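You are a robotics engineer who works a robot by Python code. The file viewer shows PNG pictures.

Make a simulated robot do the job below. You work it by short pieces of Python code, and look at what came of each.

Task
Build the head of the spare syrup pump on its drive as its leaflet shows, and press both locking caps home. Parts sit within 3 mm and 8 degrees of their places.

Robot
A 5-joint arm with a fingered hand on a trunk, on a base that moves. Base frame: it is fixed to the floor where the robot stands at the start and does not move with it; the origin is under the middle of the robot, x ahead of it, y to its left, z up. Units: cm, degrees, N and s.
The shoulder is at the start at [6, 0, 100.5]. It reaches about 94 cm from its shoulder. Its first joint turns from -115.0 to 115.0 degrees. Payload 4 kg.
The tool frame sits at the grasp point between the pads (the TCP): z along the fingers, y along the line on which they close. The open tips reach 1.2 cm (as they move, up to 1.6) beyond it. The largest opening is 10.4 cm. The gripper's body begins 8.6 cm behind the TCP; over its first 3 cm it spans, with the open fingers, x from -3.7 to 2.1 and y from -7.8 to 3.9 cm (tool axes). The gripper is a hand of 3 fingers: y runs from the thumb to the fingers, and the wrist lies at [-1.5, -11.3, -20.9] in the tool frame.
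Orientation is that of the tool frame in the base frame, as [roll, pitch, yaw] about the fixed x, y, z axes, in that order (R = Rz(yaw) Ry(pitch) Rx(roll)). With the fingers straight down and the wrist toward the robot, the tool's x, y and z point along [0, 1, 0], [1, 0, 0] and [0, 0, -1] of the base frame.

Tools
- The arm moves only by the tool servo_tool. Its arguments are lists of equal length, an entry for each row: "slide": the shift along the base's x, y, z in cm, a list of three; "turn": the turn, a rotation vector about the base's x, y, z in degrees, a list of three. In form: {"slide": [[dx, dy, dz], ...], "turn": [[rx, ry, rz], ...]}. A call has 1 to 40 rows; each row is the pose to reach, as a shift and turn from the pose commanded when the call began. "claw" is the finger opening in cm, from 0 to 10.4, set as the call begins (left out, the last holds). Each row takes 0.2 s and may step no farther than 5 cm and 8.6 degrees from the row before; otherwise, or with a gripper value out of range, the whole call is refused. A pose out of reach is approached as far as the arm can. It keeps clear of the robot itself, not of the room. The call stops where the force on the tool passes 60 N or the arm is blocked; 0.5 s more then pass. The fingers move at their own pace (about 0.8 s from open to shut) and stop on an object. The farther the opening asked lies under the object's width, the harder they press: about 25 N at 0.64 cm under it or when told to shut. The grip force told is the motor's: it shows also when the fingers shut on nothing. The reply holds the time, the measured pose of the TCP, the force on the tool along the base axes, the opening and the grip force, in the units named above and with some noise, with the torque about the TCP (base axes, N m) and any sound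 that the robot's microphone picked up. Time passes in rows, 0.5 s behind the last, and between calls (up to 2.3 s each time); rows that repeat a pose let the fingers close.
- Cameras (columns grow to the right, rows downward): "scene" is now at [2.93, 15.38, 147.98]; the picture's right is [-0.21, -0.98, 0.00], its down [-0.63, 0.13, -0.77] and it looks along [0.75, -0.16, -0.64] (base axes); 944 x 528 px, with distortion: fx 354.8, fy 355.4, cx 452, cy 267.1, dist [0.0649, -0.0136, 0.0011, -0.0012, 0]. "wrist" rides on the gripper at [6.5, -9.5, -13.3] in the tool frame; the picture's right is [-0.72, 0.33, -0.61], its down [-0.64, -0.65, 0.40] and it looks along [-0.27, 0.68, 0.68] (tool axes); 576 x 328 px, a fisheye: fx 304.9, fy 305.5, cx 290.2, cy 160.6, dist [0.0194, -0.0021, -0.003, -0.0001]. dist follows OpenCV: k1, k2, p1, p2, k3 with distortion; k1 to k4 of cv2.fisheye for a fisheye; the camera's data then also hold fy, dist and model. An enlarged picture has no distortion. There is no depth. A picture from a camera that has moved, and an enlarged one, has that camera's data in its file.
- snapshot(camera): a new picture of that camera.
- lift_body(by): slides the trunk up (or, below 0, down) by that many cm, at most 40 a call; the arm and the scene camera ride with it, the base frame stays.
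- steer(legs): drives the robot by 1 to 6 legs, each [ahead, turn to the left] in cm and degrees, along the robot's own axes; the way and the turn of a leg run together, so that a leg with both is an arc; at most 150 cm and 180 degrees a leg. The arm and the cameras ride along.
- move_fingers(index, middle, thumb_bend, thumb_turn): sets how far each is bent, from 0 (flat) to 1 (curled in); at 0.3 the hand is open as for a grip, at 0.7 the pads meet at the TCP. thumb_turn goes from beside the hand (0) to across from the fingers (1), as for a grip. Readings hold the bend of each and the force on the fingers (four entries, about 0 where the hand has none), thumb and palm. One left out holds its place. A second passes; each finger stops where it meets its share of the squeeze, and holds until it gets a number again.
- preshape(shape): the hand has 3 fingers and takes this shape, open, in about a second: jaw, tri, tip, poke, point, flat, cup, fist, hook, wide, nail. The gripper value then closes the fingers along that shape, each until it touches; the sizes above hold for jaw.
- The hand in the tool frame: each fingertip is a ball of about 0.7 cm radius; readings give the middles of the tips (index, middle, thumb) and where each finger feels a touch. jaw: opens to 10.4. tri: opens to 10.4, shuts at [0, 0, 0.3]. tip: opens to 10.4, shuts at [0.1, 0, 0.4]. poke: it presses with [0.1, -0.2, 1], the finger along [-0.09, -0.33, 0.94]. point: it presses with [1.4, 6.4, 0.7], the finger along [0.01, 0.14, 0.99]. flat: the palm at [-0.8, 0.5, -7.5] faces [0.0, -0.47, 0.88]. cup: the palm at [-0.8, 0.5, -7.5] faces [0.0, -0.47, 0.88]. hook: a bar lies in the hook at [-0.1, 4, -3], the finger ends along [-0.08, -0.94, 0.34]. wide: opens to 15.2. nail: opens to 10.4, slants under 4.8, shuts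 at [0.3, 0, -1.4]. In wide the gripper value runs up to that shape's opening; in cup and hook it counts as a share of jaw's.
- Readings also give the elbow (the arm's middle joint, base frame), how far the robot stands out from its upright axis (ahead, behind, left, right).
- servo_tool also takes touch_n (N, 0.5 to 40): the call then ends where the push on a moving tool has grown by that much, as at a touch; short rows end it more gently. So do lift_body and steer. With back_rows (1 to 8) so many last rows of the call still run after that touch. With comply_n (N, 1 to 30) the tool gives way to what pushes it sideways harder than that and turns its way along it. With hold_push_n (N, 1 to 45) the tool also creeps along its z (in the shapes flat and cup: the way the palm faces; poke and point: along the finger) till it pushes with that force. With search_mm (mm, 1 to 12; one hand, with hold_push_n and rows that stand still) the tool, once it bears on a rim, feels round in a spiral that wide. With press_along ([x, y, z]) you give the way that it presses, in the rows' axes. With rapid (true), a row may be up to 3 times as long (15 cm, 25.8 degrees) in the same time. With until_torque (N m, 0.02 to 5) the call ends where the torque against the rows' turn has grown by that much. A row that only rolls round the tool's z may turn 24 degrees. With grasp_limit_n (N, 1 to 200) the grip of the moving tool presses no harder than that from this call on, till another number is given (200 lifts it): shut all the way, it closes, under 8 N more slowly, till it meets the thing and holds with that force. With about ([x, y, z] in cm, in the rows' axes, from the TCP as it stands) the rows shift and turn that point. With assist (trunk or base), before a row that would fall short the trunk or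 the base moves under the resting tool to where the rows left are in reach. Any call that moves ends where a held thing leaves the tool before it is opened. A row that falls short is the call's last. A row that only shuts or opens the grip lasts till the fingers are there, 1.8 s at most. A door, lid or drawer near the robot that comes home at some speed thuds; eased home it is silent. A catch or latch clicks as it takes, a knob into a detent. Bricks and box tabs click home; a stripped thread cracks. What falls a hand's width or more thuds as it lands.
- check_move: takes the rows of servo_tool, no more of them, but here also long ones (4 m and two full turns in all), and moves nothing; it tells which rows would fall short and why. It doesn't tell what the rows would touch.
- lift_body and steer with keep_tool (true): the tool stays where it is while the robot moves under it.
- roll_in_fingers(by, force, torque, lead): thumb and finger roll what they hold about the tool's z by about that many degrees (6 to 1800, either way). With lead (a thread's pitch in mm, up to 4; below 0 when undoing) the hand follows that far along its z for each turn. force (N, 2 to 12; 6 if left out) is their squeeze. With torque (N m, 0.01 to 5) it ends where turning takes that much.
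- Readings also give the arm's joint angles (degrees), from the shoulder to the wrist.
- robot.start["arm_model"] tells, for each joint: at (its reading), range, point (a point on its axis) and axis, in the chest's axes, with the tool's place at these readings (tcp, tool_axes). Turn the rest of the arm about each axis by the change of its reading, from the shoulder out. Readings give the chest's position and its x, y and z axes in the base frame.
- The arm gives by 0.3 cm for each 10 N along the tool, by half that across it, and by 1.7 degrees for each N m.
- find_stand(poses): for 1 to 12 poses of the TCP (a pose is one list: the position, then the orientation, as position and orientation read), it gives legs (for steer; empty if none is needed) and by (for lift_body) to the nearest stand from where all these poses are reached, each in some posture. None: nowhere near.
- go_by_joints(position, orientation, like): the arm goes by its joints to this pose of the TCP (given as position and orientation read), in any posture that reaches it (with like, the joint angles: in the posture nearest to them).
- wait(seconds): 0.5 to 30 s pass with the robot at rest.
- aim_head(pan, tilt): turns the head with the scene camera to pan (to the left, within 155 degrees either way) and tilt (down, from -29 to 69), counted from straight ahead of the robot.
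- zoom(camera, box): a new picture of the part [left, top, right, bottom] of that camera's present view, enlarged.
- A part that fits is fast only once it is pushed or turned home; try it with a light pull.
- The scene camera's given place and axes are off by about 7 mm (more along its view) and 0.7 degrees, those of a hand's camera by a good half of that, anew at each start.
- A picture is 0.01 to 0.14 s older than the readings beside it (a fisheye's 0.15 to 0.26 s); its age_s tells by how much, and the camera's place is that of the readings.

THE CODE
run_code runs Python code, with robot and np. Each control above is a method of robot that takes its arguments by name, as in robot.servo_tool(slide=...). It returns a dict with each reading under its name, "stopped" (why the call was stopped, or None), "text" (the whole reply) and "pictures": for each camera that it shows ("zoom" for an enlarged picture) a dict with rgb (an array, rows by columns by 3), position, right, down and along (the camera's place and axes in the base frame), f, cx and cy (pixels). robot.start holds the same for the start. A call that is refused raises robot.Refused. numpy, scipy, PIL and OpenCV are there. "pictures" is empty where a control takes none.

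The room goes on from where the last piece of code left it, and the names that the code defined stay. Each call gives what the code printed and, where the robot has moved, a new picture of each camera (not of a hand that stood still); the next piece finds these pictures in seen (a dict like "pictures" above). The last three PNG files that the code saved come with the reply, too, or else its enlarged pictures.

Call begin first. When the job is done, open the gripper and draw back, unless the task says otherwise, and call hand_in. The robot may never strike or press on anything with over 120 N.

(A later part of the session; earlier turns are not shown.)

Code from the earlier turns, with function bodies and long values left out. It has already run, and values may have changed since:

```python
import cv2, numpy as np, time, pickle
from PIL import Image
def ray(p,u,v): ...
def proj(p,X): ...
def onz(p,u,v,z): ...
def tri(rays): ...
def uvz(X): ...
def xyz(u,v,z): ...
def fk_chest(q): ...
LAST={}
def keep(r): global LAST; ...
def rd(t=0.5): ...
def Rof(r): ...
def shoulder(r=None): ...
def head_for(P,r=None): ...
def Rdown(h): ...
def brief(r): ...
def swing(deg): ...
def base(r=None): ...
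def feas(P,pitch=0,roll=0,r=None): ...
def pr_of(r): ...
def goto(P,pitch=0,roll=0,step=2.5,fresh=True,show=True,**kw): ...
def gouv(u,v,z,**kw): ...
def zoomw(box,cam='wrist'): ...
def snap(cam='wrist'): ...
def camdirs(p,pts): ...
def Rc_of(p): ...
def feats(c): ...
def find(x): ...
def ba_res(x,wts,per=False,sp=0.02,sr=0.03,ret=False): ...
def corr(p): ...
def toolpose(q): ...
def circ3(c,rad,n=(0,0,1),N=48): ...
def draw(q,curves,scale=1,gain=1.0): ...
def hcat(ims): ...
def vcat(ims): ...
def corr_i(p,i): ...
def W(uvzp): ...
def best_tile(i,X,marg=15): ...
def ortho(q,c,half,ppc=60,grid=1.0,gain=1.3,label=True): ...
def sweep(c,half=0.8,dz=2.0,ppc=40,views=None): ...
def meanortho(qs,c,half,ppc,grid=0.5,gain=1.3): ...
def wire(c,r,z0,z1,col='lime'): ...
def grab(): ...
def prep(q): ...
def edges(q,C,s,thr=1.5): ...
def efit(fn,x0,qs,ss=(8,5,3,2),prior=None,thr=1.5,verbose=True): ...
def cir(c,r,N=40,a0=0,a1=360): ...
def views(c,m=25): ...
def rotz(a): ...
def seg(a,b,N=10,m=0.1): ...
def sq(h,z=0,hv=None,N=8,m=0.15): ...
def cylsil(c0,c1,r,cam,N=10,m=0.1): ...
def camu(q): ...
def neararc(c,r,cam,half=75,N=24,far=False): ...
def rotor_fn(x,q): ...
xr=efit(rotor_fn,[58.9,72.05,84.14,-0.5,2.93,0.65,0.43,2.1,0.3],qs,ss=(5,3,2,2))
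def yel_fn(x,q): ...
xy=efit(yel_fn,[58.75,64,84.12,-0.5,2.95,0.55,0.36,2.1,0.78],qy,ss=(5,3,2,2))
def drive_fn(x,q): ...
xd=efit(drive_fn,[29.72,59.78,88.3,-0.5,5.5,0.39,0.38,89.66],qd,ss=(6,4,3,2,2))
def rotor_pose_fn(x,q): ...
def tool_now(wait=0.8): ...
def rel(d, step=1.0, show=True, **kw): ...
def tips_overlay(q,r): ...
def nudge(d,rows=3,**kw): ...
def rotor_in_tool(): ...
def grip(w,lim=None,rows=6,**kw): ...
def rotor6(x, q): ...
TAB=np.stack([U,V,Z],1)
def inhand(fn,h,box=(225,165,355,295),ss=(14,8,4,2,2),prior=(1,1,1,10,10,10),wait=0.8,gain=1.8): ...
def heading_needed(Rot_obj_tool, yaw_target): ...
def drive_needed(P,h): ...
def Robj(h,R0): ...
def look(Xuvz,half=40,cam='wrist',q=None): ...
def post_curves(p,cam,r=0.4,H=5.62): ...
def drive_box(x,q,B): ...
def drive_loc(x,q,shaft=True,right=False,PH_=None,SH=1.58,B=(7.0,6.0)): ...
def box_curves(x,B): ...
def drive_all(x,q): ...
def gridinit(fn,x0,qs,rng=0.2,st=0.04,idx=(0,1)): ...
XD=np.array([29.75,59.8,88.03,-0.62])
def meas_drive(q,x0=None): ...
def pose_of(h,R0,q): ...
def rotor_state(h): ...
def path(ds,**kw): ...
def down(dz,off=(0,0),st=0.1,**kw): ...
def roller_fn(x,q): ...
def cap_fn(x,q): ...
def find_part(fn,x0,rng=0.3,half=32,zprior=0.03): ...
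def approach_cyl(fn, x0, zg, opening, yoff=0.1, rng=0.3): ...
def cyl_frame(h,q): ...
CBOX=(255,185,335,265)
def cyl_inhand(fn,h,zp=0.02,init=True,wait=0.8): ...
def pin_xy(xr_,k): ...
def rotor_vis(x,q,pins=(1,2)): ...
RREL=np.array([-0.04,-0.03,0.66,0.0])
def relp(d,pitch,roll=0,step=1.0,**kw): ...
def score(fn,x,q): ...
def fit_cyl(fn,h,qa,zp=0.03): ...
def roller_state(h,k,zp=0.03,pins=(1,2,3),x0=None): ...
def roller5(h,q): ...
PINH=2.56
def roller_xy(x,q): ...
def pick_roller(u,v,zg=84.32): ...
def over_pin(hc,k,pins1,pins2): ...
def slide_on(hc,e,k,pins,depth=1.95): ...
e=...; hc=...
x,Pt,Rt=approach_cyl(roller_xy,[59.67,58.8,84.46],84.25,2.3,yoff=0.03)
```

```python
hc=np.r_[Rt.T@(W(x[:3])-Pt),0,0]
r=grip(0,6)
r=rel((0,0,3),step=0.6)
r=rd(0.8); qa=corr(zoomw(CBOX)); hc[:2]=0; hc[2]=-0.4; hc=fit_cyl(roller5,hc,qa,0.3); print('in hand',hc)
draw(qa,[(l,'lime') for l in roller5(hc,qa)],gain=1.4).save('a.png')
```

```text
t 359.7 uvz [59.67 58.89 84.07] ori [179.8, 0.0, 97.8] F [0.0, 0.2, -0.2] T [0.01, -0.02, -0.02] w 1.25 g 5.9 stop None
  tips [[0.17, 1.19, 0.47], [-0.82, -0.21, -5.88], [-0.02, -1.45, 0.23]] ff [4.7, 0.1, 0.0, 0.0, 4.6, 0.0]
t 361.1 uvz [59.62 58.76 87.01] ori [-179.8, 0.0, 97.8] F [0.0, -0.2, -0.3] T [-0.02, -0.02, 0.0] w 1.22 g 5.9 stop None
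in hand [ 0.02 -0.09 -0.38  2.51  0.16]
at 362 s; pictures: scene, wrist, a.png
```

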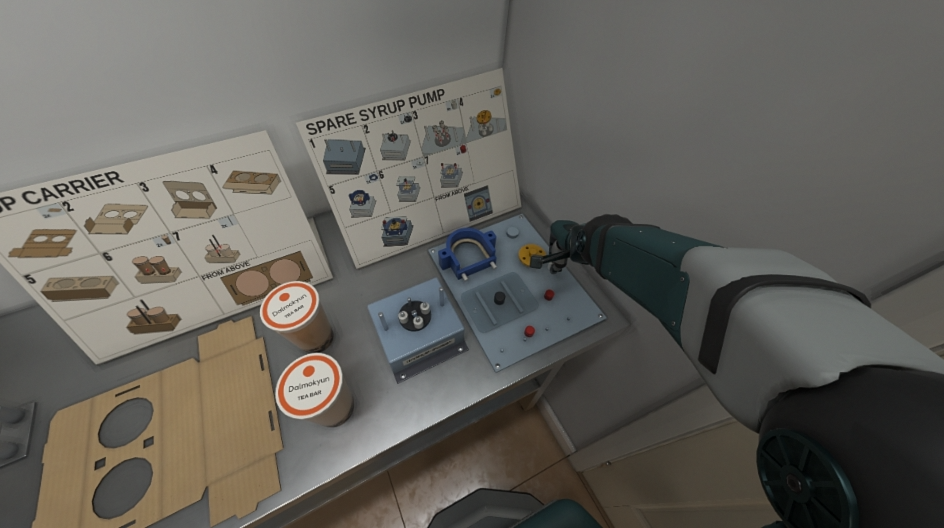

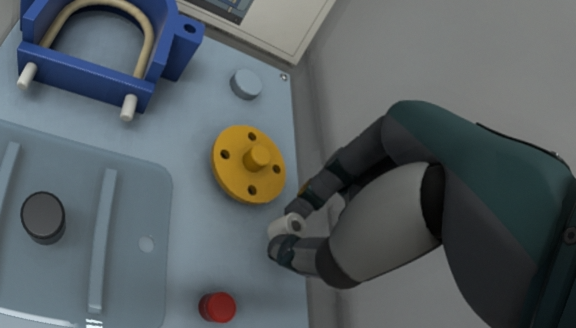

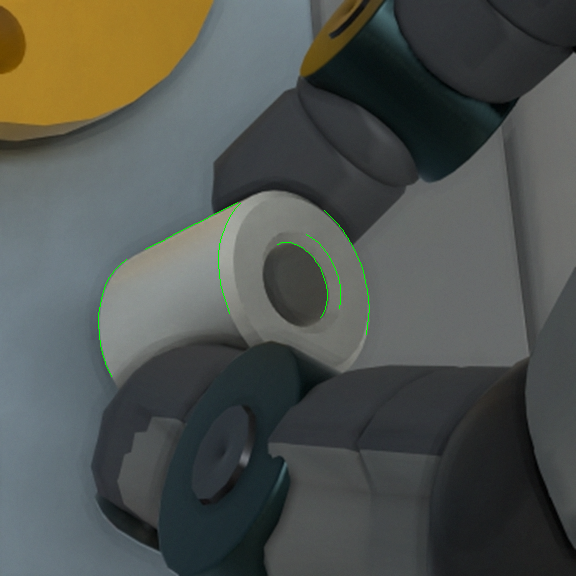

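```python
PZ={3:2.0,0:2.0,2:2.0}
r=gouv(58,58,92)
def over_pin(hc,k,pins1,pins2):
    u,v,z=uvz(LAST['position']); gouv(u,v,98.5)
    p=pin_xy(XD+RREL,k)
    gouv(p[0],p[1],98.5); gouv(p[0],p[1],94.4+hc[2],touch_n=3)
    hc,e,tilt=roller_state(hc,k,pins=pins1); o=Image.open('a.png').copy()
    assert np.hypot(e[0],e[1])<0.6 and 0.8<e[2]<1.9
    path([(-e[0],-e[1],0),(-e[0],-e[1],(0.35-e[2])/2),(-e[0],-e[1],0.35-e[2]),(-e[0],-e[1],0.35-e[2])],touch_n=3)
    hc,e,tilt=roller_state(hc,k,pins=pins2)
    for i in range(2):
      if np.hypot(e[0],e[1])>0.08:
        nudge((-e[0]*0.85,-e[1]*0.85,0)); hc,e,tilt=roller_state(hc,k,pins=pins2)
    vcat([o,Image.open('a.png').copy()]).save('a.png')
    return hc,e
hc,e=over_pin(hc,1,(1,2,3),(1,2,3))
```

```text
t 363.6 uvz [58.09 57.9  91.99] ori [-180.0, 0.2, 98.9] F [-0.3, 0.2, 0.6] T [0.02, 0.02, -0.03] w 1.22 g 6.0 stop None
t 365.3 uvz [58.08 57.96 98.36] ori [-179.9, 0.2, 98.9] F [0.5, 0.3, -0.3] T [-0.05, 0.01, 0.01] w 1.27 g 5.8 stop None
t 368.9 uvz [29.74 62.06 98.4 ] ori [-179.9, -0.3, 127.0] F [-0.5, -0.2, 0.1] T [-0.03, 0.04, -0.01] w 1.51 g 5.7 stop None
t 371.7 uvz [29.75 61.66 94.27] ori [-179.8, -0.2, 127.1] F [-0.2, -0.4, 0.8] T [-0.01, 0.01, 0.0] w 1.34 g 5.8 stop None
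fit [29.747, 59.809, 88.728, -1.195] n 87 med 0.25
h [ 0.01 -0.06 -0.36  2.05  0.11] bottom - pin top [-0.08 -0.24  1.56] tilt [0.27 2.06] F [-0.2, 1.0, 1.2]
t 373.8 uvz [29.69 61.9  93.02] ori [-179.8, -0.2, 127.1] F [-0.8, -0.2, 0.0] T [0.03, 0.0, 0.03] w 1.12 g 6.1 stop None
fit [29.941, 59.61, 88.736, -1.196] n 91 med 0.32
h [ 0.05 -0.03 -0.36  3.1   0.38] bottom - pin top [-0.12  0.03  0.33] tilt [0.59 3.2 ] F [-0.2, 0.3, -0.1]
fit [29.805, 59.774, 88.741, -1.093] n 93 med 0.3
h [ 0.06 -0.03 -0.36  3.42  0.4 ] bottom - pin top [ 0.01 -0.13  0.31] tilt [0.5  3.41] F [-0.1, -0.1, -0.5]
fit [29.828, 59.738, 88.692, -1.149] n 91 med 0.32
h [ 0.03 -0.11 -0.38  1.66  0.34] bottom - pin top [ 0.08 -0.03  0.28] tilt [0.35 1.71] F [0.0, -0.2, -0.3]
at 378 s; pictures: scene, wrist, a.png
```

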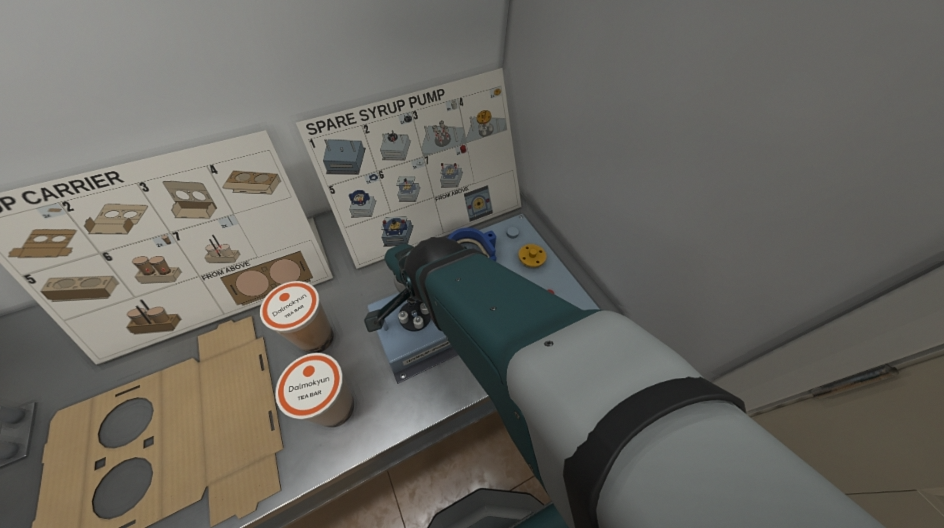

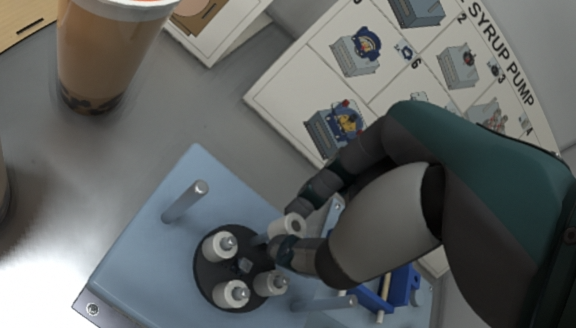

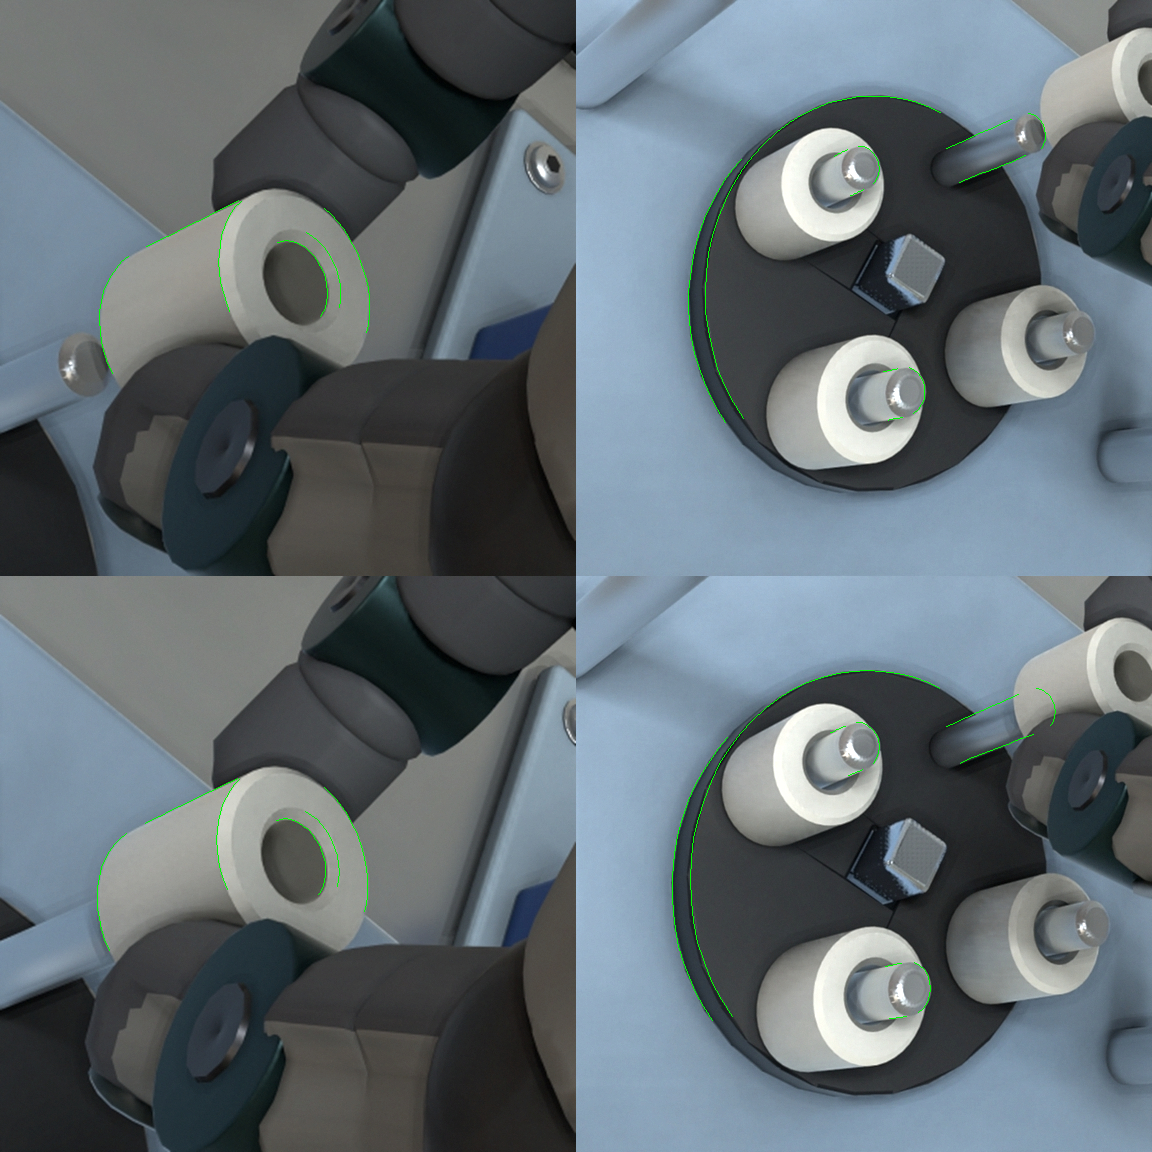

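```python
hc,e,ok=slide_on(hc,e,1,(2,3),depth=1.7)
```

```text
t 381.8 uvz [29.87 61.89 91.92] ori [-179.9, -0.1, 127.1] F [-0.4, 0.8, -0.2] T [0.04, 0.0, 0.0] w 1.45 g 5.6 stop None
fit [29.703, 59.762, 88.772, -0.482] n 79 med 0.1
h [ 0.05 -0.09 -0.41  1.5  -1.38] bottom - pin top [ 0.05 -0.02 -0.78] tilt [-1.29  1.48] F [1.0, 0.2, 0.2]
t 385.2 uvz [29.82 62.04 91.01] ori [-179.9, -0.1, 127.1] F [-0.1, -0.1, 0.2] T [0.0, -0.01, 0.01] w 1.45 g 6.1 stop None
t 387.3 uvz [29.81 62.04 91.02] ori [-179.9, -0.1, 127.1] F [0.4, -0.5, 0.7] T [0.0, 0.01, 0.03] w 2.23 g 0.0 stop None
  tips [[0.01, 1.81, 0.41], [-0.82, -0.39, -4.72], [-0.03, -1.89, 0.29]] ff [0.0, 0.1, 0.1, 0.0, 0.0, 0.0]
t 389.4 uvz [29.87 61.95 96.91] ori [180.0, 0.1, 127.4] F [-0.1, 0.0, -0.2] T [0.03, -0.04, 0.02] w 2.23 g 0.1 stop None
at 390 s; pictures: scene, wrist, a.png
```

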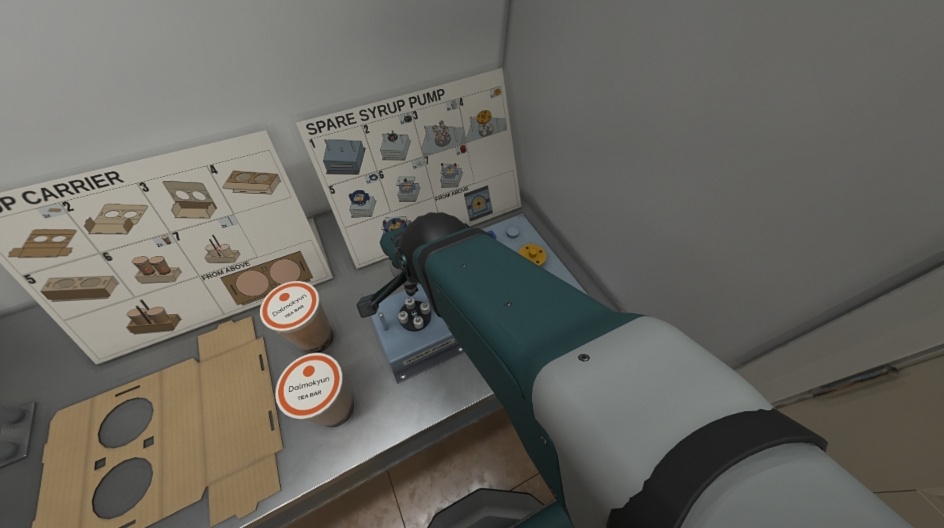

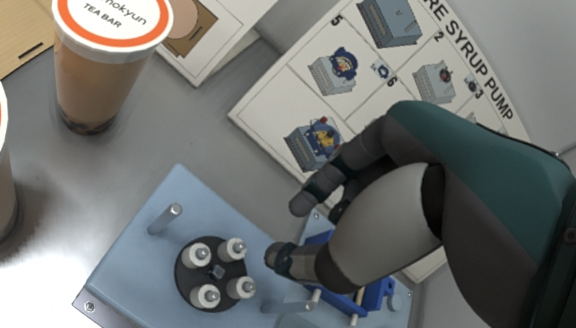

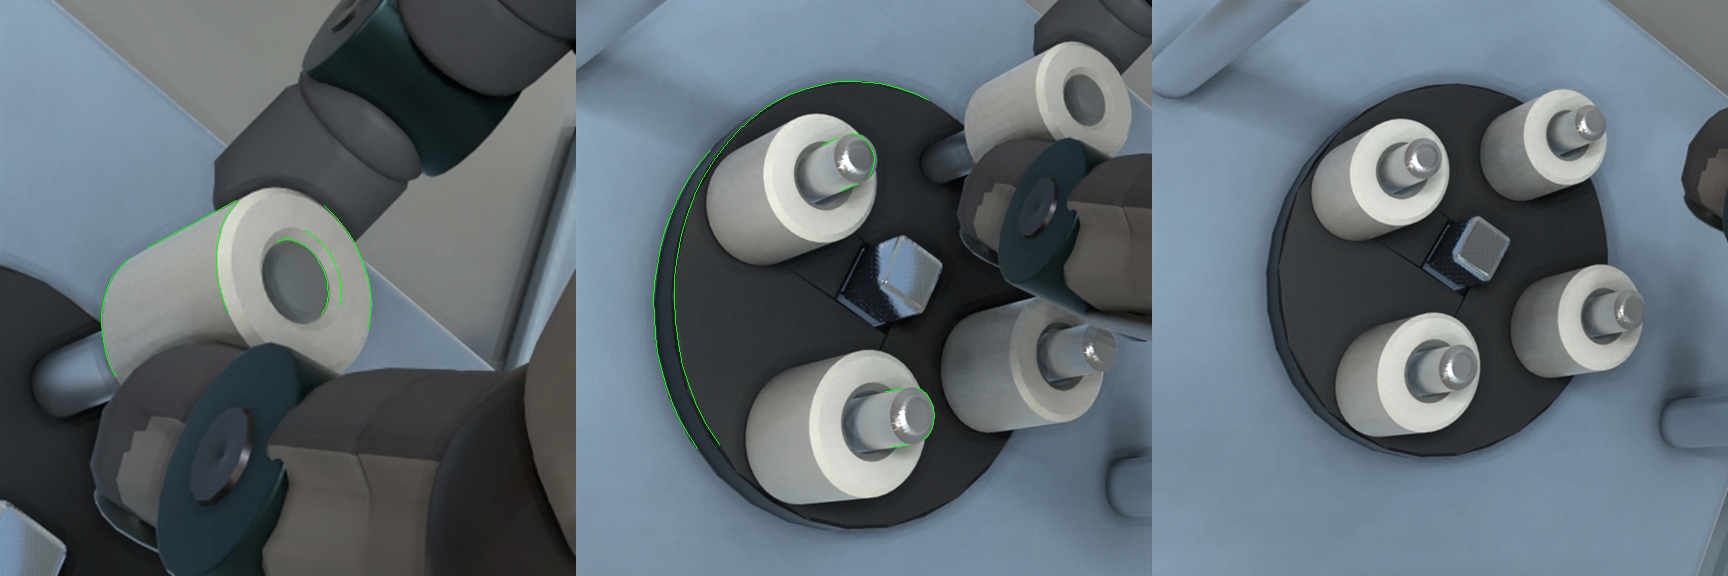

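```python
def rotor_full(x,q):
    u,v,z,a=x[:4]; c=np.array([u,v,z]); cam=camu(q); ac=np.degrees(np.arctan2(cam[1]-v,cam[0]-u))
    L=[cir(c-[0,0,xr[5]],xr[4],30,ac-75,ac+75),cir(c,xr[4],30,ac-70,ac+70)]
    for k in range(4):
        p=pin_xy(x,k); L+=cylsil(p+[0,0,1.95],p+[0,0,2.5],0.3,cam,6)+[neararc(p+[0,0,PINH],0.3,cam,75,12,far=True)]
    return [W(l) for l in L]
r,q,Pt,Rt=tool_now(); qw=look((29.6,59.5,89.5),50,q=q)
x=gridinit(rotor_full,XD+RREL,[qw],0.2,0.03); xR=efit(rotor_full,x,[qw],ss=(5,3,2,2),prior=[1,1,0.1,3],thr=0.8)
xx,qp=meas_drive(q); print(xR-xx)
o1=draw(qw,[(l,'lime') for l in rotor_full(xR,qw)],gain=1.5)
gouv(32,60,100); gouv(50,60,99)
r=keep(robot.preshape(shape='tri'))
r=brief(robot.steer(legs=[[3,0]])); print(base(),uvz(shoulder()))
gouv(58.7,63.9,94,claw=6.9)
gouv(58.7,63.9,88.6,touch_n=3)
def yel_pose(x,q): return yel_fn(np.r_[x[:4],xy[4:]],q)
x,qa,Pt,Rt,r=find_part(yel_pose,xy[:4],0.24,half=60,zprior=0.1)
hcat([o1,draw(qa,[(l,'lime') for l in yel_pose(x,qa)],gain=1.4)]).save('a.png'); print(Rt.T@(W(x[:3])-Pt),r['fingertips'])
```

```text
fit [29.731, 59.635, 88.657, -1.139] n 105 med 0.3
fit [29.721, 59.689, 87.956, -0.704] n 90 med 0.35
[ 0.01 -0.05  0.7  -0.44]
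t 392.5 uvz [ 31.94  60.07 100.01] ori [-180.0, 0.1, 125.0] F [-0.9, -0.8, -1.0] T [0.02, 0.01, 0.02] w 2.22 g 0.0 stop None
t 393.7 uvz [31.96 60.09 99.98] ori [-180.0, 0.1, 125.0] F [-0.8, -0.1, 0.0] T [-0.01, -0.01, 0.0] w 2.22 g 0.1 stop None
t 396.0 uvz [ 34.74  60.09 100.13] ori [-180.0, 0.2, 125.1] F [0.1, -0.2, -0.7] T [-0.04, 0.0, -0.01] w 9.66 g 0.1 stop None
[ 27.95   5.95 -53.3 ] [ 33.91   5.71 100.51]
t 399.5 uvz [58.57 63.94 94.  ] ori [-180.0, 0.0, 103.1] F [0.6, 0.0, 0.1] T [-0.01, 0.01, -0.02] w 7.14 g 0.0 stop None
t 402.5 uvz [58.81 64.19 88.74] ori [-180.0, 0.0, 103.1] F [0.2, -0.2, 0.5] T [-0.03, 0.0, 0.0] w 7.14 g 0.1 stop None
fit [58.847, 63.905, 84.156, -0.36] n 131 med 0.18
[-0.01 -0.2   4.57] [[0.88, 4.19, 0.4], [-0.87, 4.18, 0.48], [-0.04, -4.19, 0.29]]
at 403 s; pictures: scene, wrist, a.png
```

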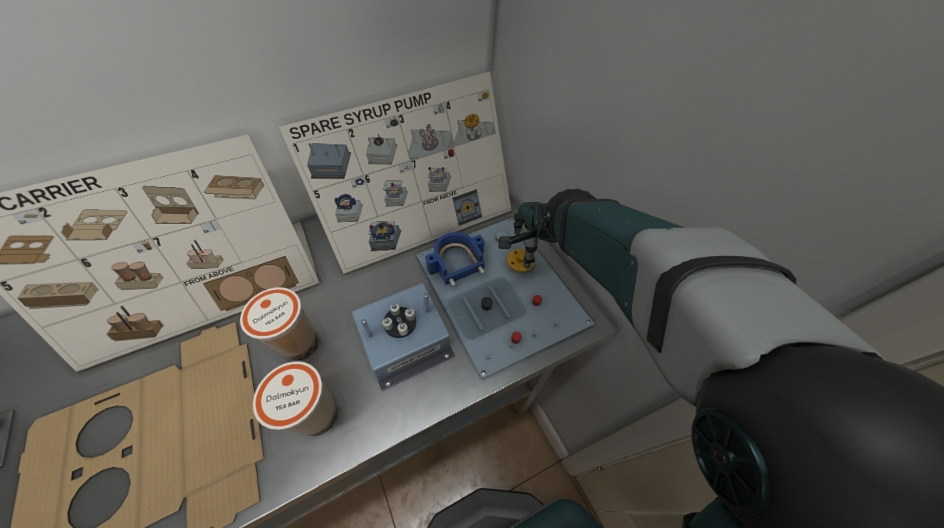

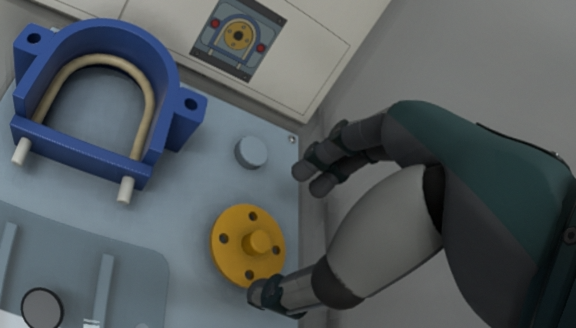

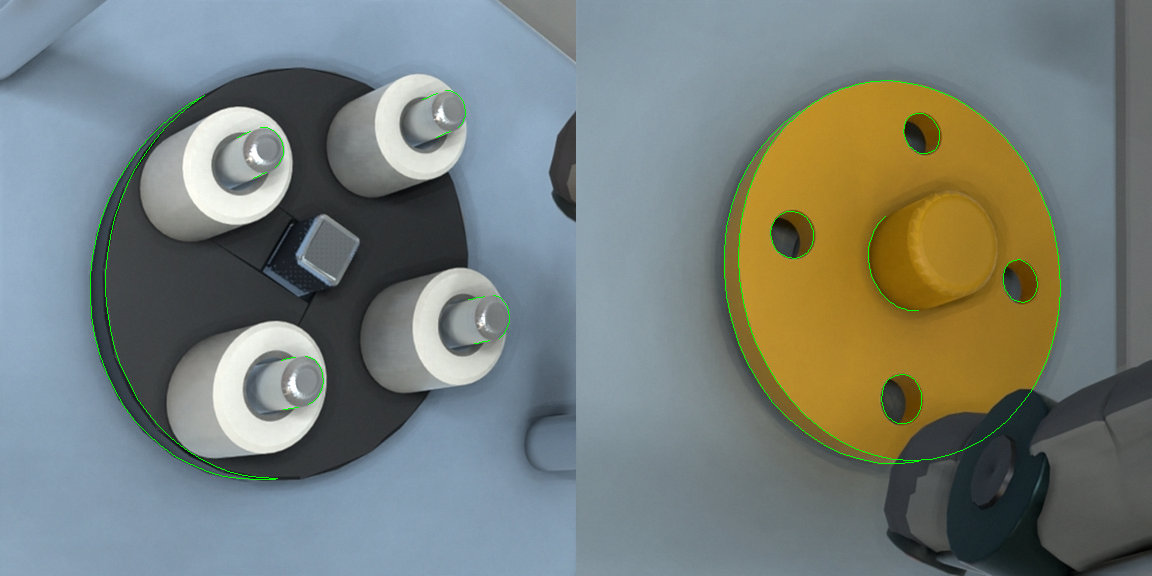

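```python
STD=('time','position','orientation','contact_force','ft_torque','gripper_width','grasp_force','shape','bend','finger forces','fingertips','touch','joint angles','elbow','trunk travel left (down, up)','robot x, y, heading','stands out','chest position','chest axes','head pan, tilt',"joints allow a turn about the tool's z of",'mean force')
def brief(r):
    keep(r)
    print('t',r['time'],'uvz',uvz(r['position']),'ori',r['orientation'],'F',r['contact_force'],'T',r['ft_torque'],'w',r['gripper_width'],'g',r['grasp_force'],('mean',r['mean force']) if 'mean force' in r else '')
    ex=[l for l in r['text'].split('\n') if l.split(':')[0] not in STD]
    if ex: print('   !!',ex)
    return r
def path(ds,**kw): return brief(robot.servo_tool(slide=[[float(a) for a in W(d)] for d in ds],turn=[[0,0,0]]*len(ds),**kw))
_goto=goto
def gouv(u,v,z,**kw):
    r=goto(xyz(u,v,z),**kw)
    if not r['stopped'] and np.linalg.norm(uvz(r['position'])-[u,v,z])>1.0:
        print('FELL SHORT',r['text']); raise RuntimeError('fell short')
    return r
tgt=W(x[:3])-Rt@np.array([0,0,0]); tgt[2]=x[2]+0.25
r=rel(uvz(tgt-Pt),step=0.6,touch_n=3)
for i in range(3):
    x,qa,Pt,Rt,r=find_part(yel_pose,x,0.2,half=65,zprior=0.5)
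    tgt=W(x[:3]); tgt[2]=x[2]+0.1; d=uvz(tgt-Pt); print('part in tool',Rt.T@(W(x[:3])-Pt),'d',d)
    if np.hypot(d[0],d[1])<0.09 and abs(d[2])<0.06 or i==2: break
    nudge(d,touch_n=3)
draw(qa,[(l,'lime') for l in yel_pose(x,qa)]+tips_overlay(qa,r),gain=1.4).save('a.png')
```

```text
t 405.4 uvz [58.83 63.74 84.29] ori [-180.0, 0.1, 103.1] F [0.5, 0.1, 0.4] T [-0.01, 0.03, 0.02] w 7.14 g 0.0 
fit [58.717, 63.909, 84.221, -0.482] n 131 med 0.25
part in tool [0.15 0.05 0.1 ] d [-0.12  0.11 -0.01]
fit [58.703, 64.018, 84.169, -0.36] n 132 med 0.24
part in tool [0.03 0.05 0.12] d [-0.01  0.06 -0.02]
at 408 s; pictures: scene, wrist, a.png
```

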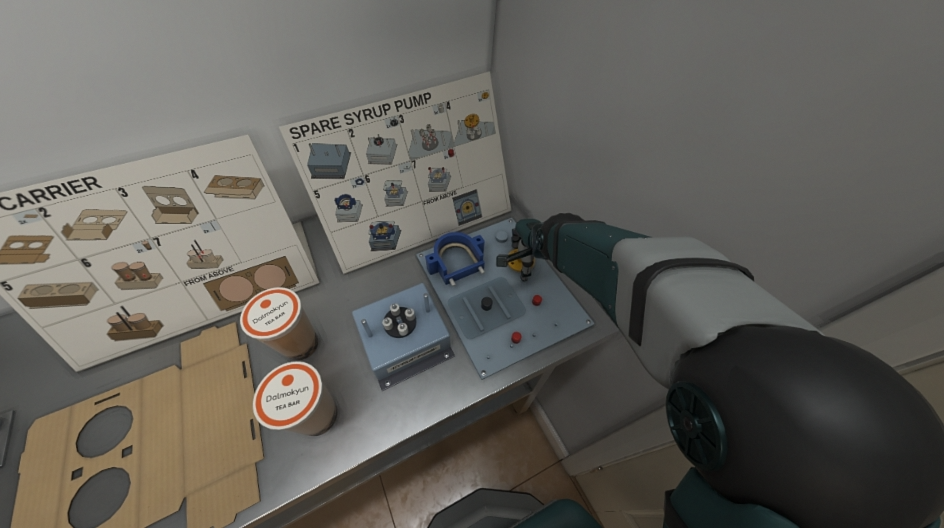

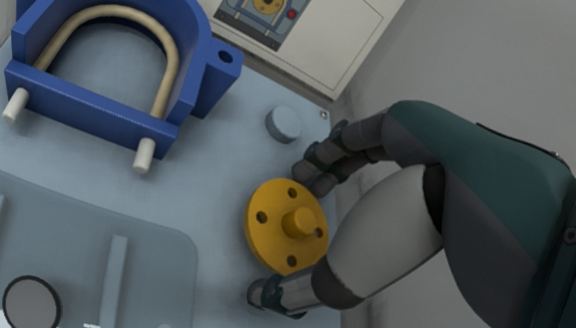

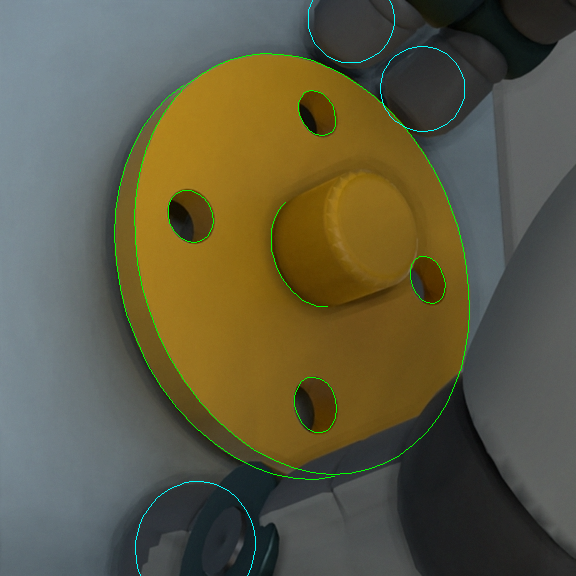

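```python
YEL0=Rt.T@TAB@rotz(x[3]); hy=np.r_[Rt.T@(W(x[:3])-Pt),0,0,0]
def yel6(x,q):
    Pt,Rt=toolpose(q); R=Rt@Robj(x,YEL0); c=Pt+Rt@x[:3]; cam=R.T@(q['position']-c); Rr,th,hr,rp,kr=xy[4:]
    L=[cir((0,0,0),Rr,50,0,235),cir((0,0,-th),Rr,24,150,230),neararc((0,0,0),kr,cam)]+[cir(rotz(90*k)@[rp,0,0],hr,20) for k in range(4)]
    return [l@R.T+c for l in L]
r=grip(0,9)
hy1,qa,o1=inhand(yel6,hy,gain=1.4)
r=rel((0,0,2.0),step=0.5)
hy2,qa,o2=inhand(yel6,hy1,gain=1.4)
hcat([o1,o2]).save('a.png')
```

```text
t 409.8 uvz [58.67 64.01 84.28] ori [179.9, 0.0, 103.1] F [0.5, 0.0, 0.3] T [-0.01, -0.01, -0.01] w 5.17 g 8.7 ('mean', [0.05, -0.08, -0.01])
  tips [[0.89, 3.13, 0.32], [-0.86, 3.03, 0.43], [0.06, -3.66, 0.28]] ff [3.8, 5.4, 0.0, 0.0, 8.9, 0.0]
fit [-0.125, 0.101, 0.464, 2.188, 0.614, -0.688] n 50 med 0.31
t 411.7 uvz [58.73 63.8  86.45] ori [179.9, 0.0, 103.1] F [-0.5, 0.0, 0.5] T [0.0, -0.02, -0.01] w 5.12 g 8.9 
fit [-0.135, 0.025, 0.375, 2.547, 0.851, -0.31] n 55 med 0.31
at 413 s; pictures: scene, wrist, a.png
```

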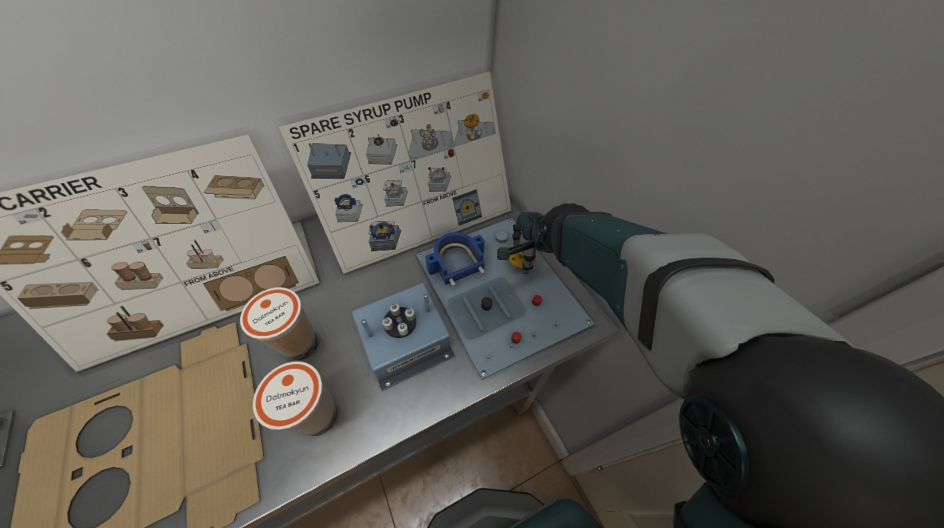

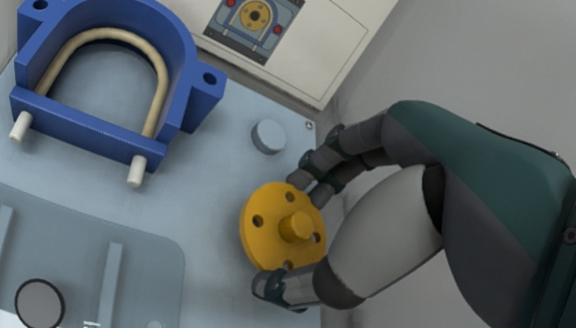

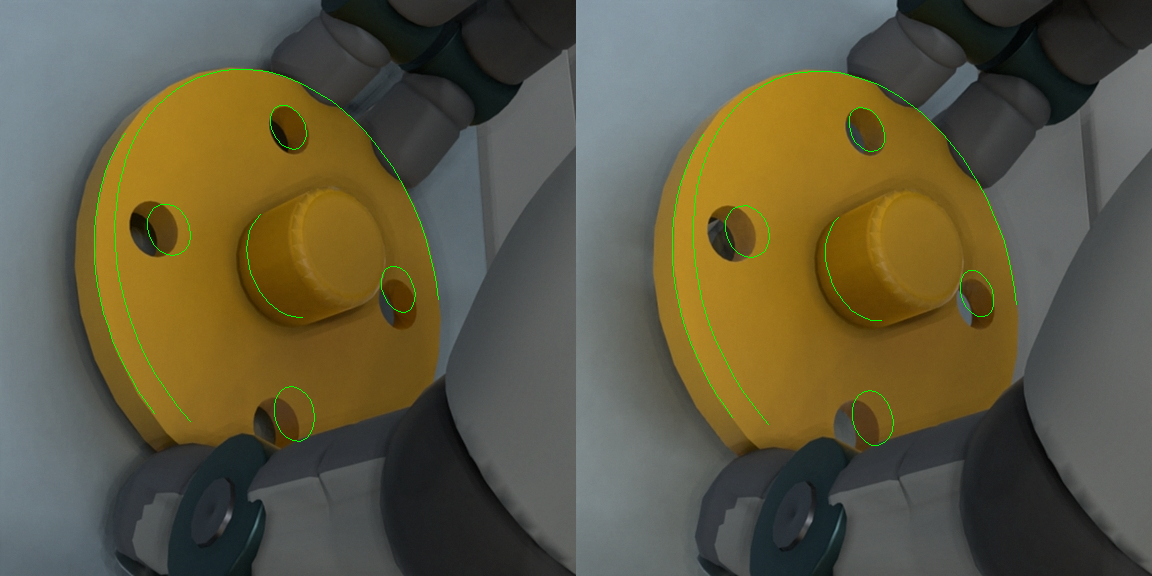

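```python
def fit6(fn,h,qa,rng=0.2,prior=(1,1,1,10,10,10)):
    h=gridinit(fn,h,[qa],rng,0.04); return efit(fn,h,[qa],ss=(10,6,4,2,2),prior=prior)
hy2=fit6(yel6,hy,qa,0.48)
draw(qa,[(l,'lime') for l in yel6(hy2,qa)],gain=1.4).save('a.png'); print(pose_of(hy2,YEL0,qa), LAST['touch'])
```

```text
fit [0.119, -0.356, 0.073, 0.376, -0.328, 1.442] n 111 med 0.22
(array([58.38, 63.67, 86.24]), array([[ 1.  ,  0.03, -0.  ],
       [-0.03,  1.  ,  0.01],
       [ 0.  , -0.01,  1.  ]]), np.float64(-1.8304272828282215), array([-0.14,  0.39])) [[0.73, 2.62, 0.38], [-0.68, 2.56, 0.43], [-0.14, -3.2, 0.29]]
at 413 s; pictures: a.png
```

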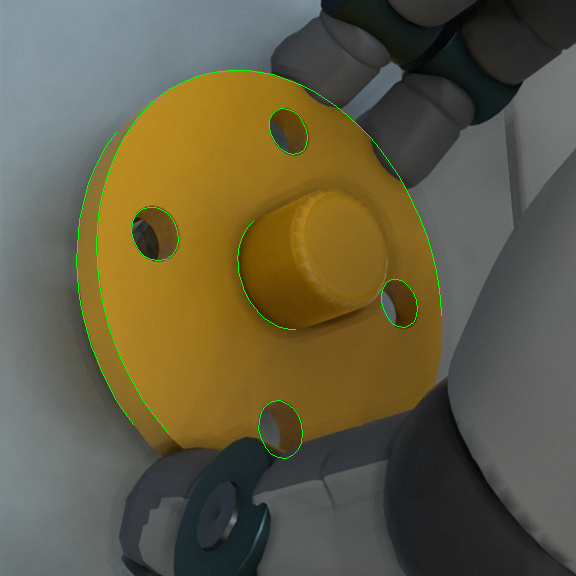

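```python
r=rel((0,0,6),step=1.5)
r=gouv(54,60,101)
hy2,qa,o2=inhand(yel6,hy2,gain=1.4,ss=(8,4,2,2))
hn=heading_needed(Robj(hy2,YEL0),-1.05); D=W(xd[:3]); d=drive_needed(D,hn); print(hn,d)
r=brief(robot.steer(legs=[[float(d),0]])); print(base(),uvz(shoulder()),drive_needed(D,hn))
Rn=Rdown(hn).as_matrix(); Pt_=uvz(D-Rn@np.r_[hy2[:2],0]); print(Pt_)
r=gouv(Pt_[0],Pt_[1],98)
r=gouv(Pt_[0],Pt_[1],95.3,touch_n=3)
def plate_state(h,low=False):
    r,q,Pt,Rt=tool_now()
    qa=corr(zoomw((220,165,350,295))); h=efit(yel6,gridinit(yel6,h,[qa],0.1,0.033),[qa],ss=(6,3,2,2),prior=(1,1,1,10,10,10))
    xx,qp=meas_drive(q); c,R,yaw,tilt=pose_of(h,YEL0,qa); b=c+R@[0,0,-0.5]
    xr_=xx+RREL2; e=b-xr_[:3]-[0,0,PINH+0.06]
    qw=corr(zoomw((175,150,345,320)))
    print('plate bottom - pin tops',e,'yaw',round(yaw-xr_[3],2),'tilt',tilt,'F',r['contact_force'])
    hcat([draw(qa,[(l,'lime') for l in yel6(h,qa)],gain=1.4),draw(qw,[(l,'red') for l in rotor_full(xr_,qw)],gain=1.5),draw(qp,[(l,'lime') for l in drive_all(xx,qp)],gain=1.5)]).save('a.png')
    return h,e,yaw-xr_[3],qw,xx
RREL2=np.array([0.0,-0.04,0.69,-0.44])
hy3,e,dy,qw,xx=plate_state(hy2)
```

```text
t 413.8 uvz [58.55 63.77 92.44] ori [-179.5, 0.1, 103.1] F [-0.1, -0.5, -0.5] T [0.0, -0.01, -0.02] w 5.12 g 9.0 
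t 415.8 uvz [ 54.07  60.17 101.05] ori [179.7, -0.1, 105.6] F [-0.4, 0.2, -0.5] T [-0.01, 0.02, 0.01] w 5.12 g 9.0 
fit [0.133, -0.339, 0.092, 0.3, -0.323, 2.421] n 112 med 0.18
14.900428397604145 -24.9311245343431
t 418.4 uvz [ 29.33  60.4  101.01] ori [179.7, -0.1, 105.5] F [0.1, -0.6, 0.6] T [-0.01, 0.0, -0.01] w 5.17 g 8.7 
[  3.04   6.02 -53.5 ] [  9.19   6.22 100.52] -0.13135935673228208
[29.99 60.06 88.03]
t 419.7 uvz [30.02 60.27 98.07] ori [179.8, -0.1, 104.9] F [-0.1, 0.8, 0.0] T [0.03, 0.0, -0.03] w 5.17 g 9.2 
t 421.6 uvz [30.   60.11 95.36] ori [-179.7, 0.0, 104.9] F [-0.6, 0.1, 0.0] T [-0.05, -0.04, 0.0] w 5.14 g 9.2 
fit [0.116, -0.367, 0.076, -0.035, 0.341, 1.661] n 117 med 0.2
fit [29.842, 59.798, 87.99, -0.612] n 87 med 0.09
plate bottom - pin tops [0.   0.08 3.47] yaw 0.79 tilt [ 0.31 -0.06] F [0.0, 0.4, 0.0]
at 422 s; pictures: scene, wrist, a.png
```

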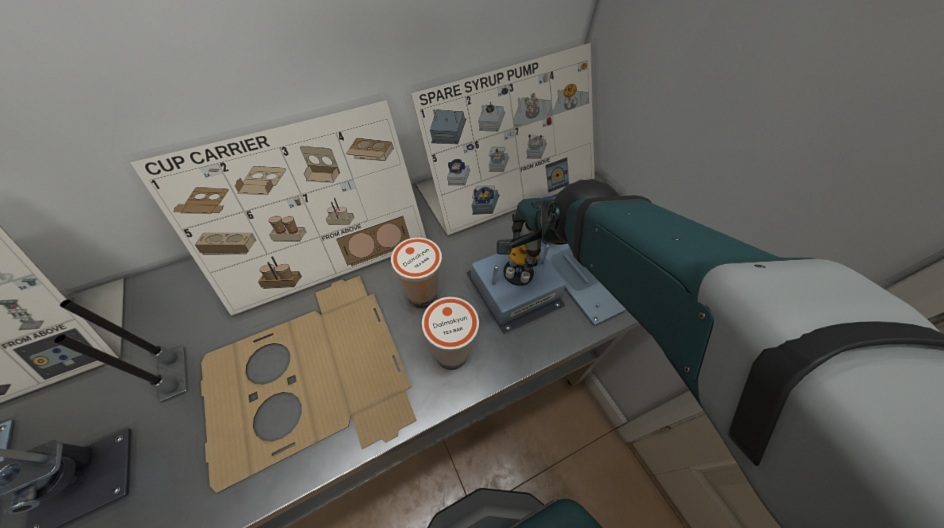

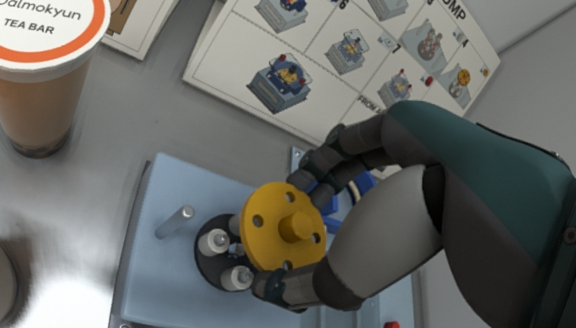

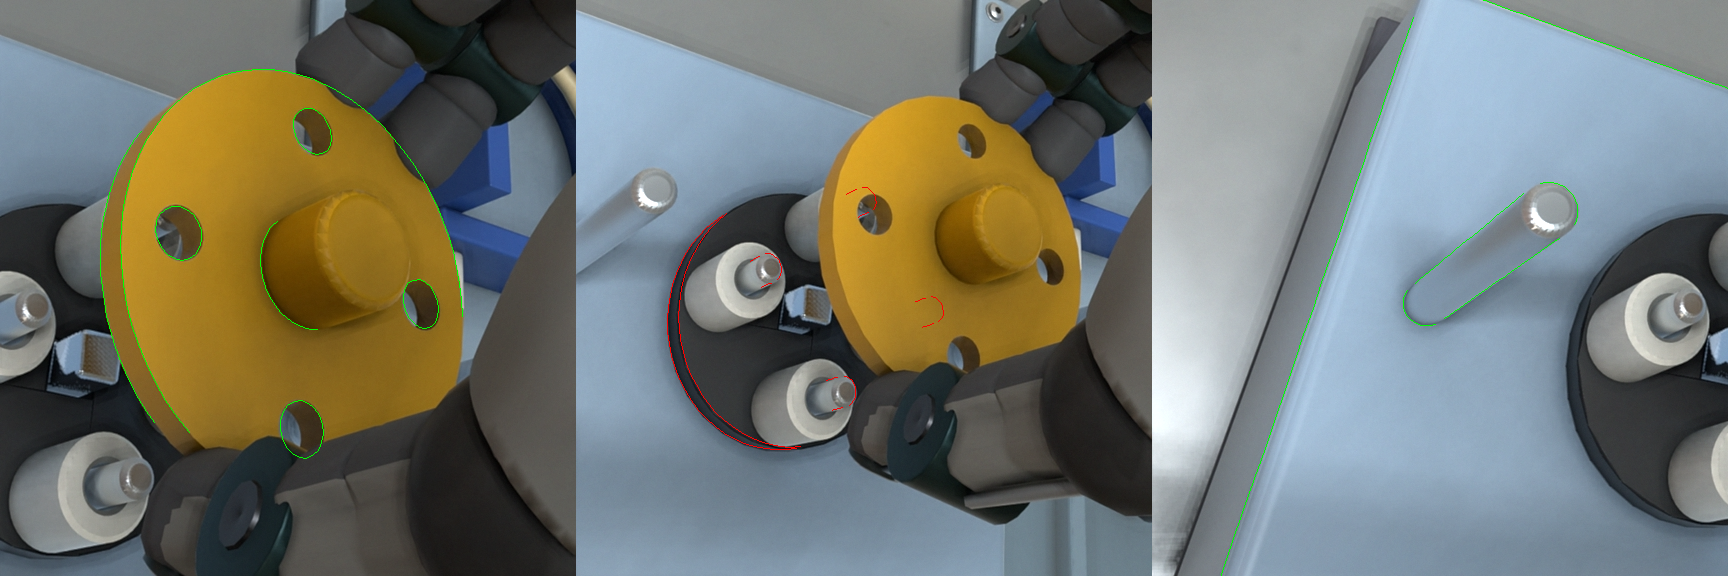

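```python
def rotor_WS(x,q):
    L=rotor_full(x,q); return L[:2]+L[8:14]
qw=look((28.8,59,89.8),45)
xw=efit(rotor_WS,xx+RREL2,[qw],ss=(6,3,2,2),prior=[1,1,0.02,1],thr=0.8); print(xw-xx)
RREL2=(RREL2+xw-xx)/2
r=path([(-e[0],-e[1],-(e[2]-0.45)*t) for t in np.linspace(0.15,1,8)],touch_n=3)
hy3,e,dy,qw,xx=plate_state(hy3)
for i in range(2):
    if np.hypot(e[0],e[1])>0.06:
        nudge((-e[0]*0.85,-e[1]*0.85,(0.3-e[2])*0.7),touch_n=3); hy3,e,dy,qw,xx=plate_state(hy3)
```

```text
fit [29.83, 59.75, 88.683, -0.831] n 71 med 0.24
[-0.01 -0.05  0.69 -0.22]
t 424.4 uvz [30.08 59.85 92.28] ori [-179.7, 0.1, 104.9] F [0.8, -0.6, -0.4] T [-0.02, 0.0, 0.0] w 5.14 g 9.2 
fit [0.138, -0.384, 0.059, 0.114, 0.385, 1.827] n 127 med 0.21
fit [29.791, 59.757, 87.93, -0.618] n 86 med 0.25
plate bottom - pin tops [ 0.13 -0.14  0.43] yaw 0.5 tilt [0.3  0.12] F [0.5, 0.4, 0.2]
fit [0.149, -0.388, 0.054, 0.111, 0.127, 2.135] n 125 med 0.24
fit [29.857, 59.778, 88.07, -0.605] n 76 med 0.16
plate bottom - pin tops [-0.03 -0.09  0.23] yaw 0.24 tilt [0.17 0.09] F [-0.2, 0.4, -0.1]
fit [0.145, -0.379, 0.069, 0.08, 0.189, 2.059] n 117 med 0.18
fit [29.75, 59.828, 88.006, -0.607] n 75 med 0.11
plate bottom - pin tops [-0.02 -0.06  0.35] yaw 0.27 tilt [0.22 0.17] F [0.2, 0.3, -0.7]
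at 428 s; pictures: scene, wrist, a.png
```

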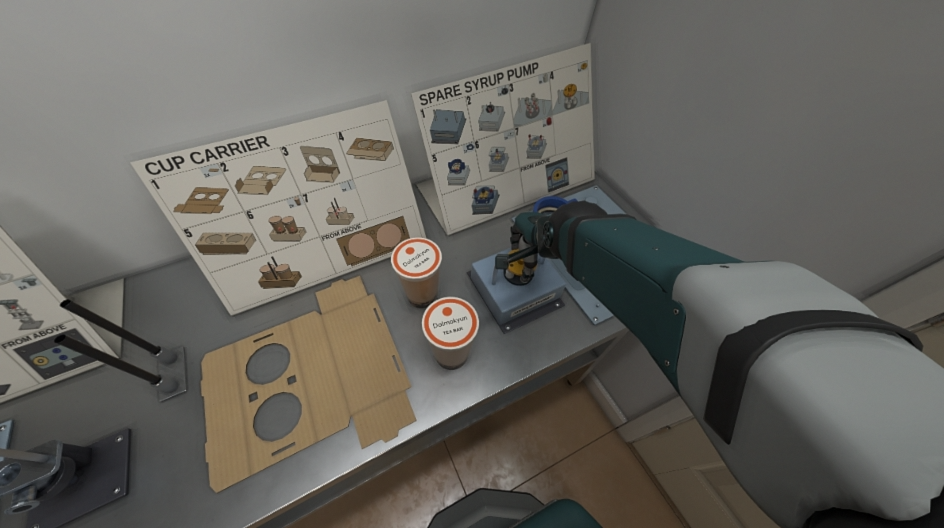

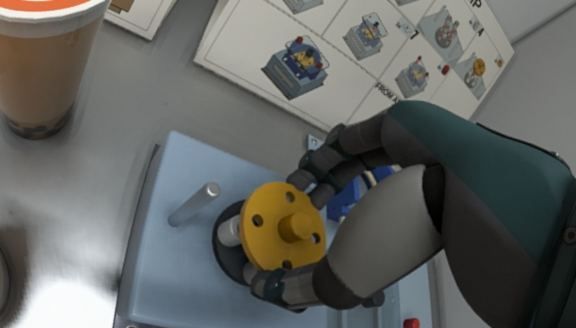

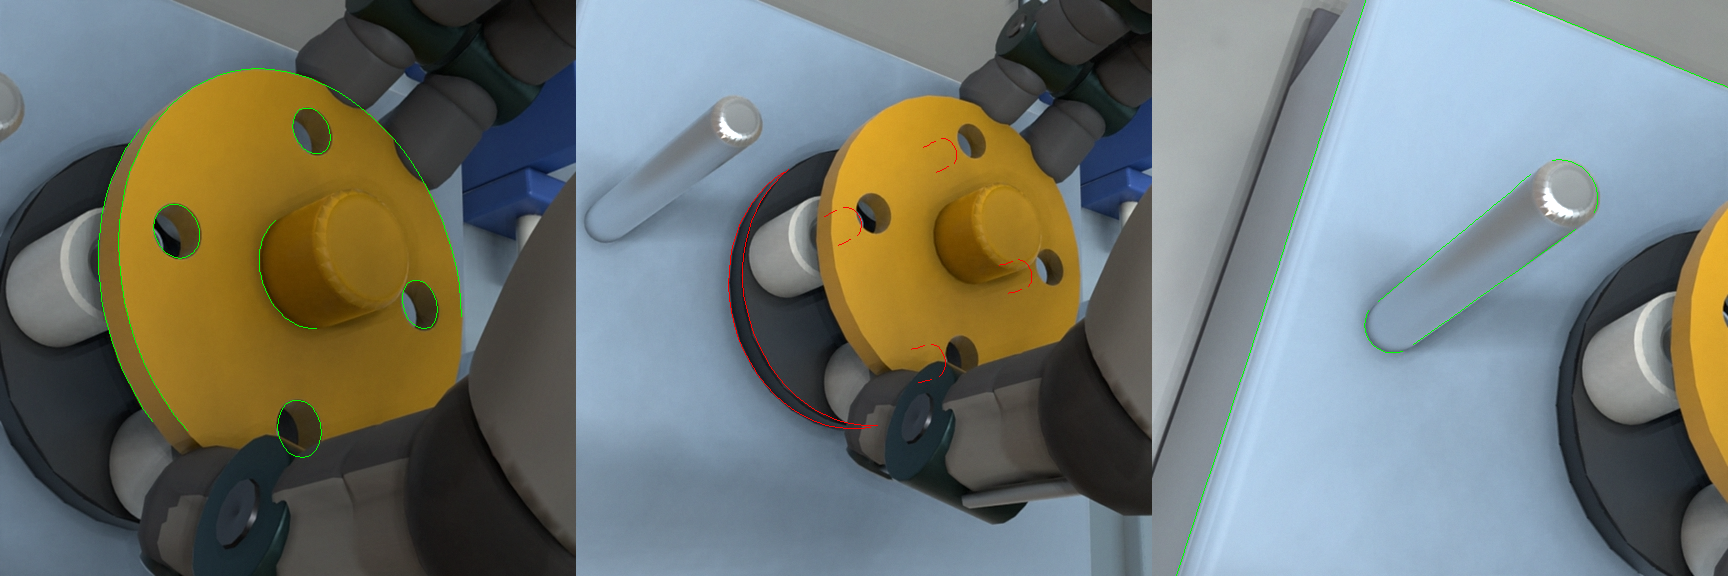

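```python
r=down(1.4,off=(0.01,0.04),st=0.06,touch_n=3)
hy3,e,dy,qw,xx=plate_state(hy3)
```

```text
t 433.7 uvz [29.97 60.07 90.92] ori [-179.8, 0.0, 104.9] F [0.5, 0.0, 1.1] T [-0.01, -0.05, -0.04] w 4.57 g 9.1 
   !! ["stopped in row 24: the force on the tool changed by as much as was asked; the commanded pose now lies on the row's line, as far along as the tool got"]
fit [0.215, -0.405, -0.065, 0.104, 0.171, 3.461] n 96 med 0.26
fit [29.731, 59.843, 87.869, -0.665] n 74 med 0.18
plate bottom - pin tops [-0.14  0.07 -0.82] yaw -1.02 tilt [0.14 0.07] F [1.1, -0.8, 1.9]
at 435 s; pictures: scene, wrist, a.png
```

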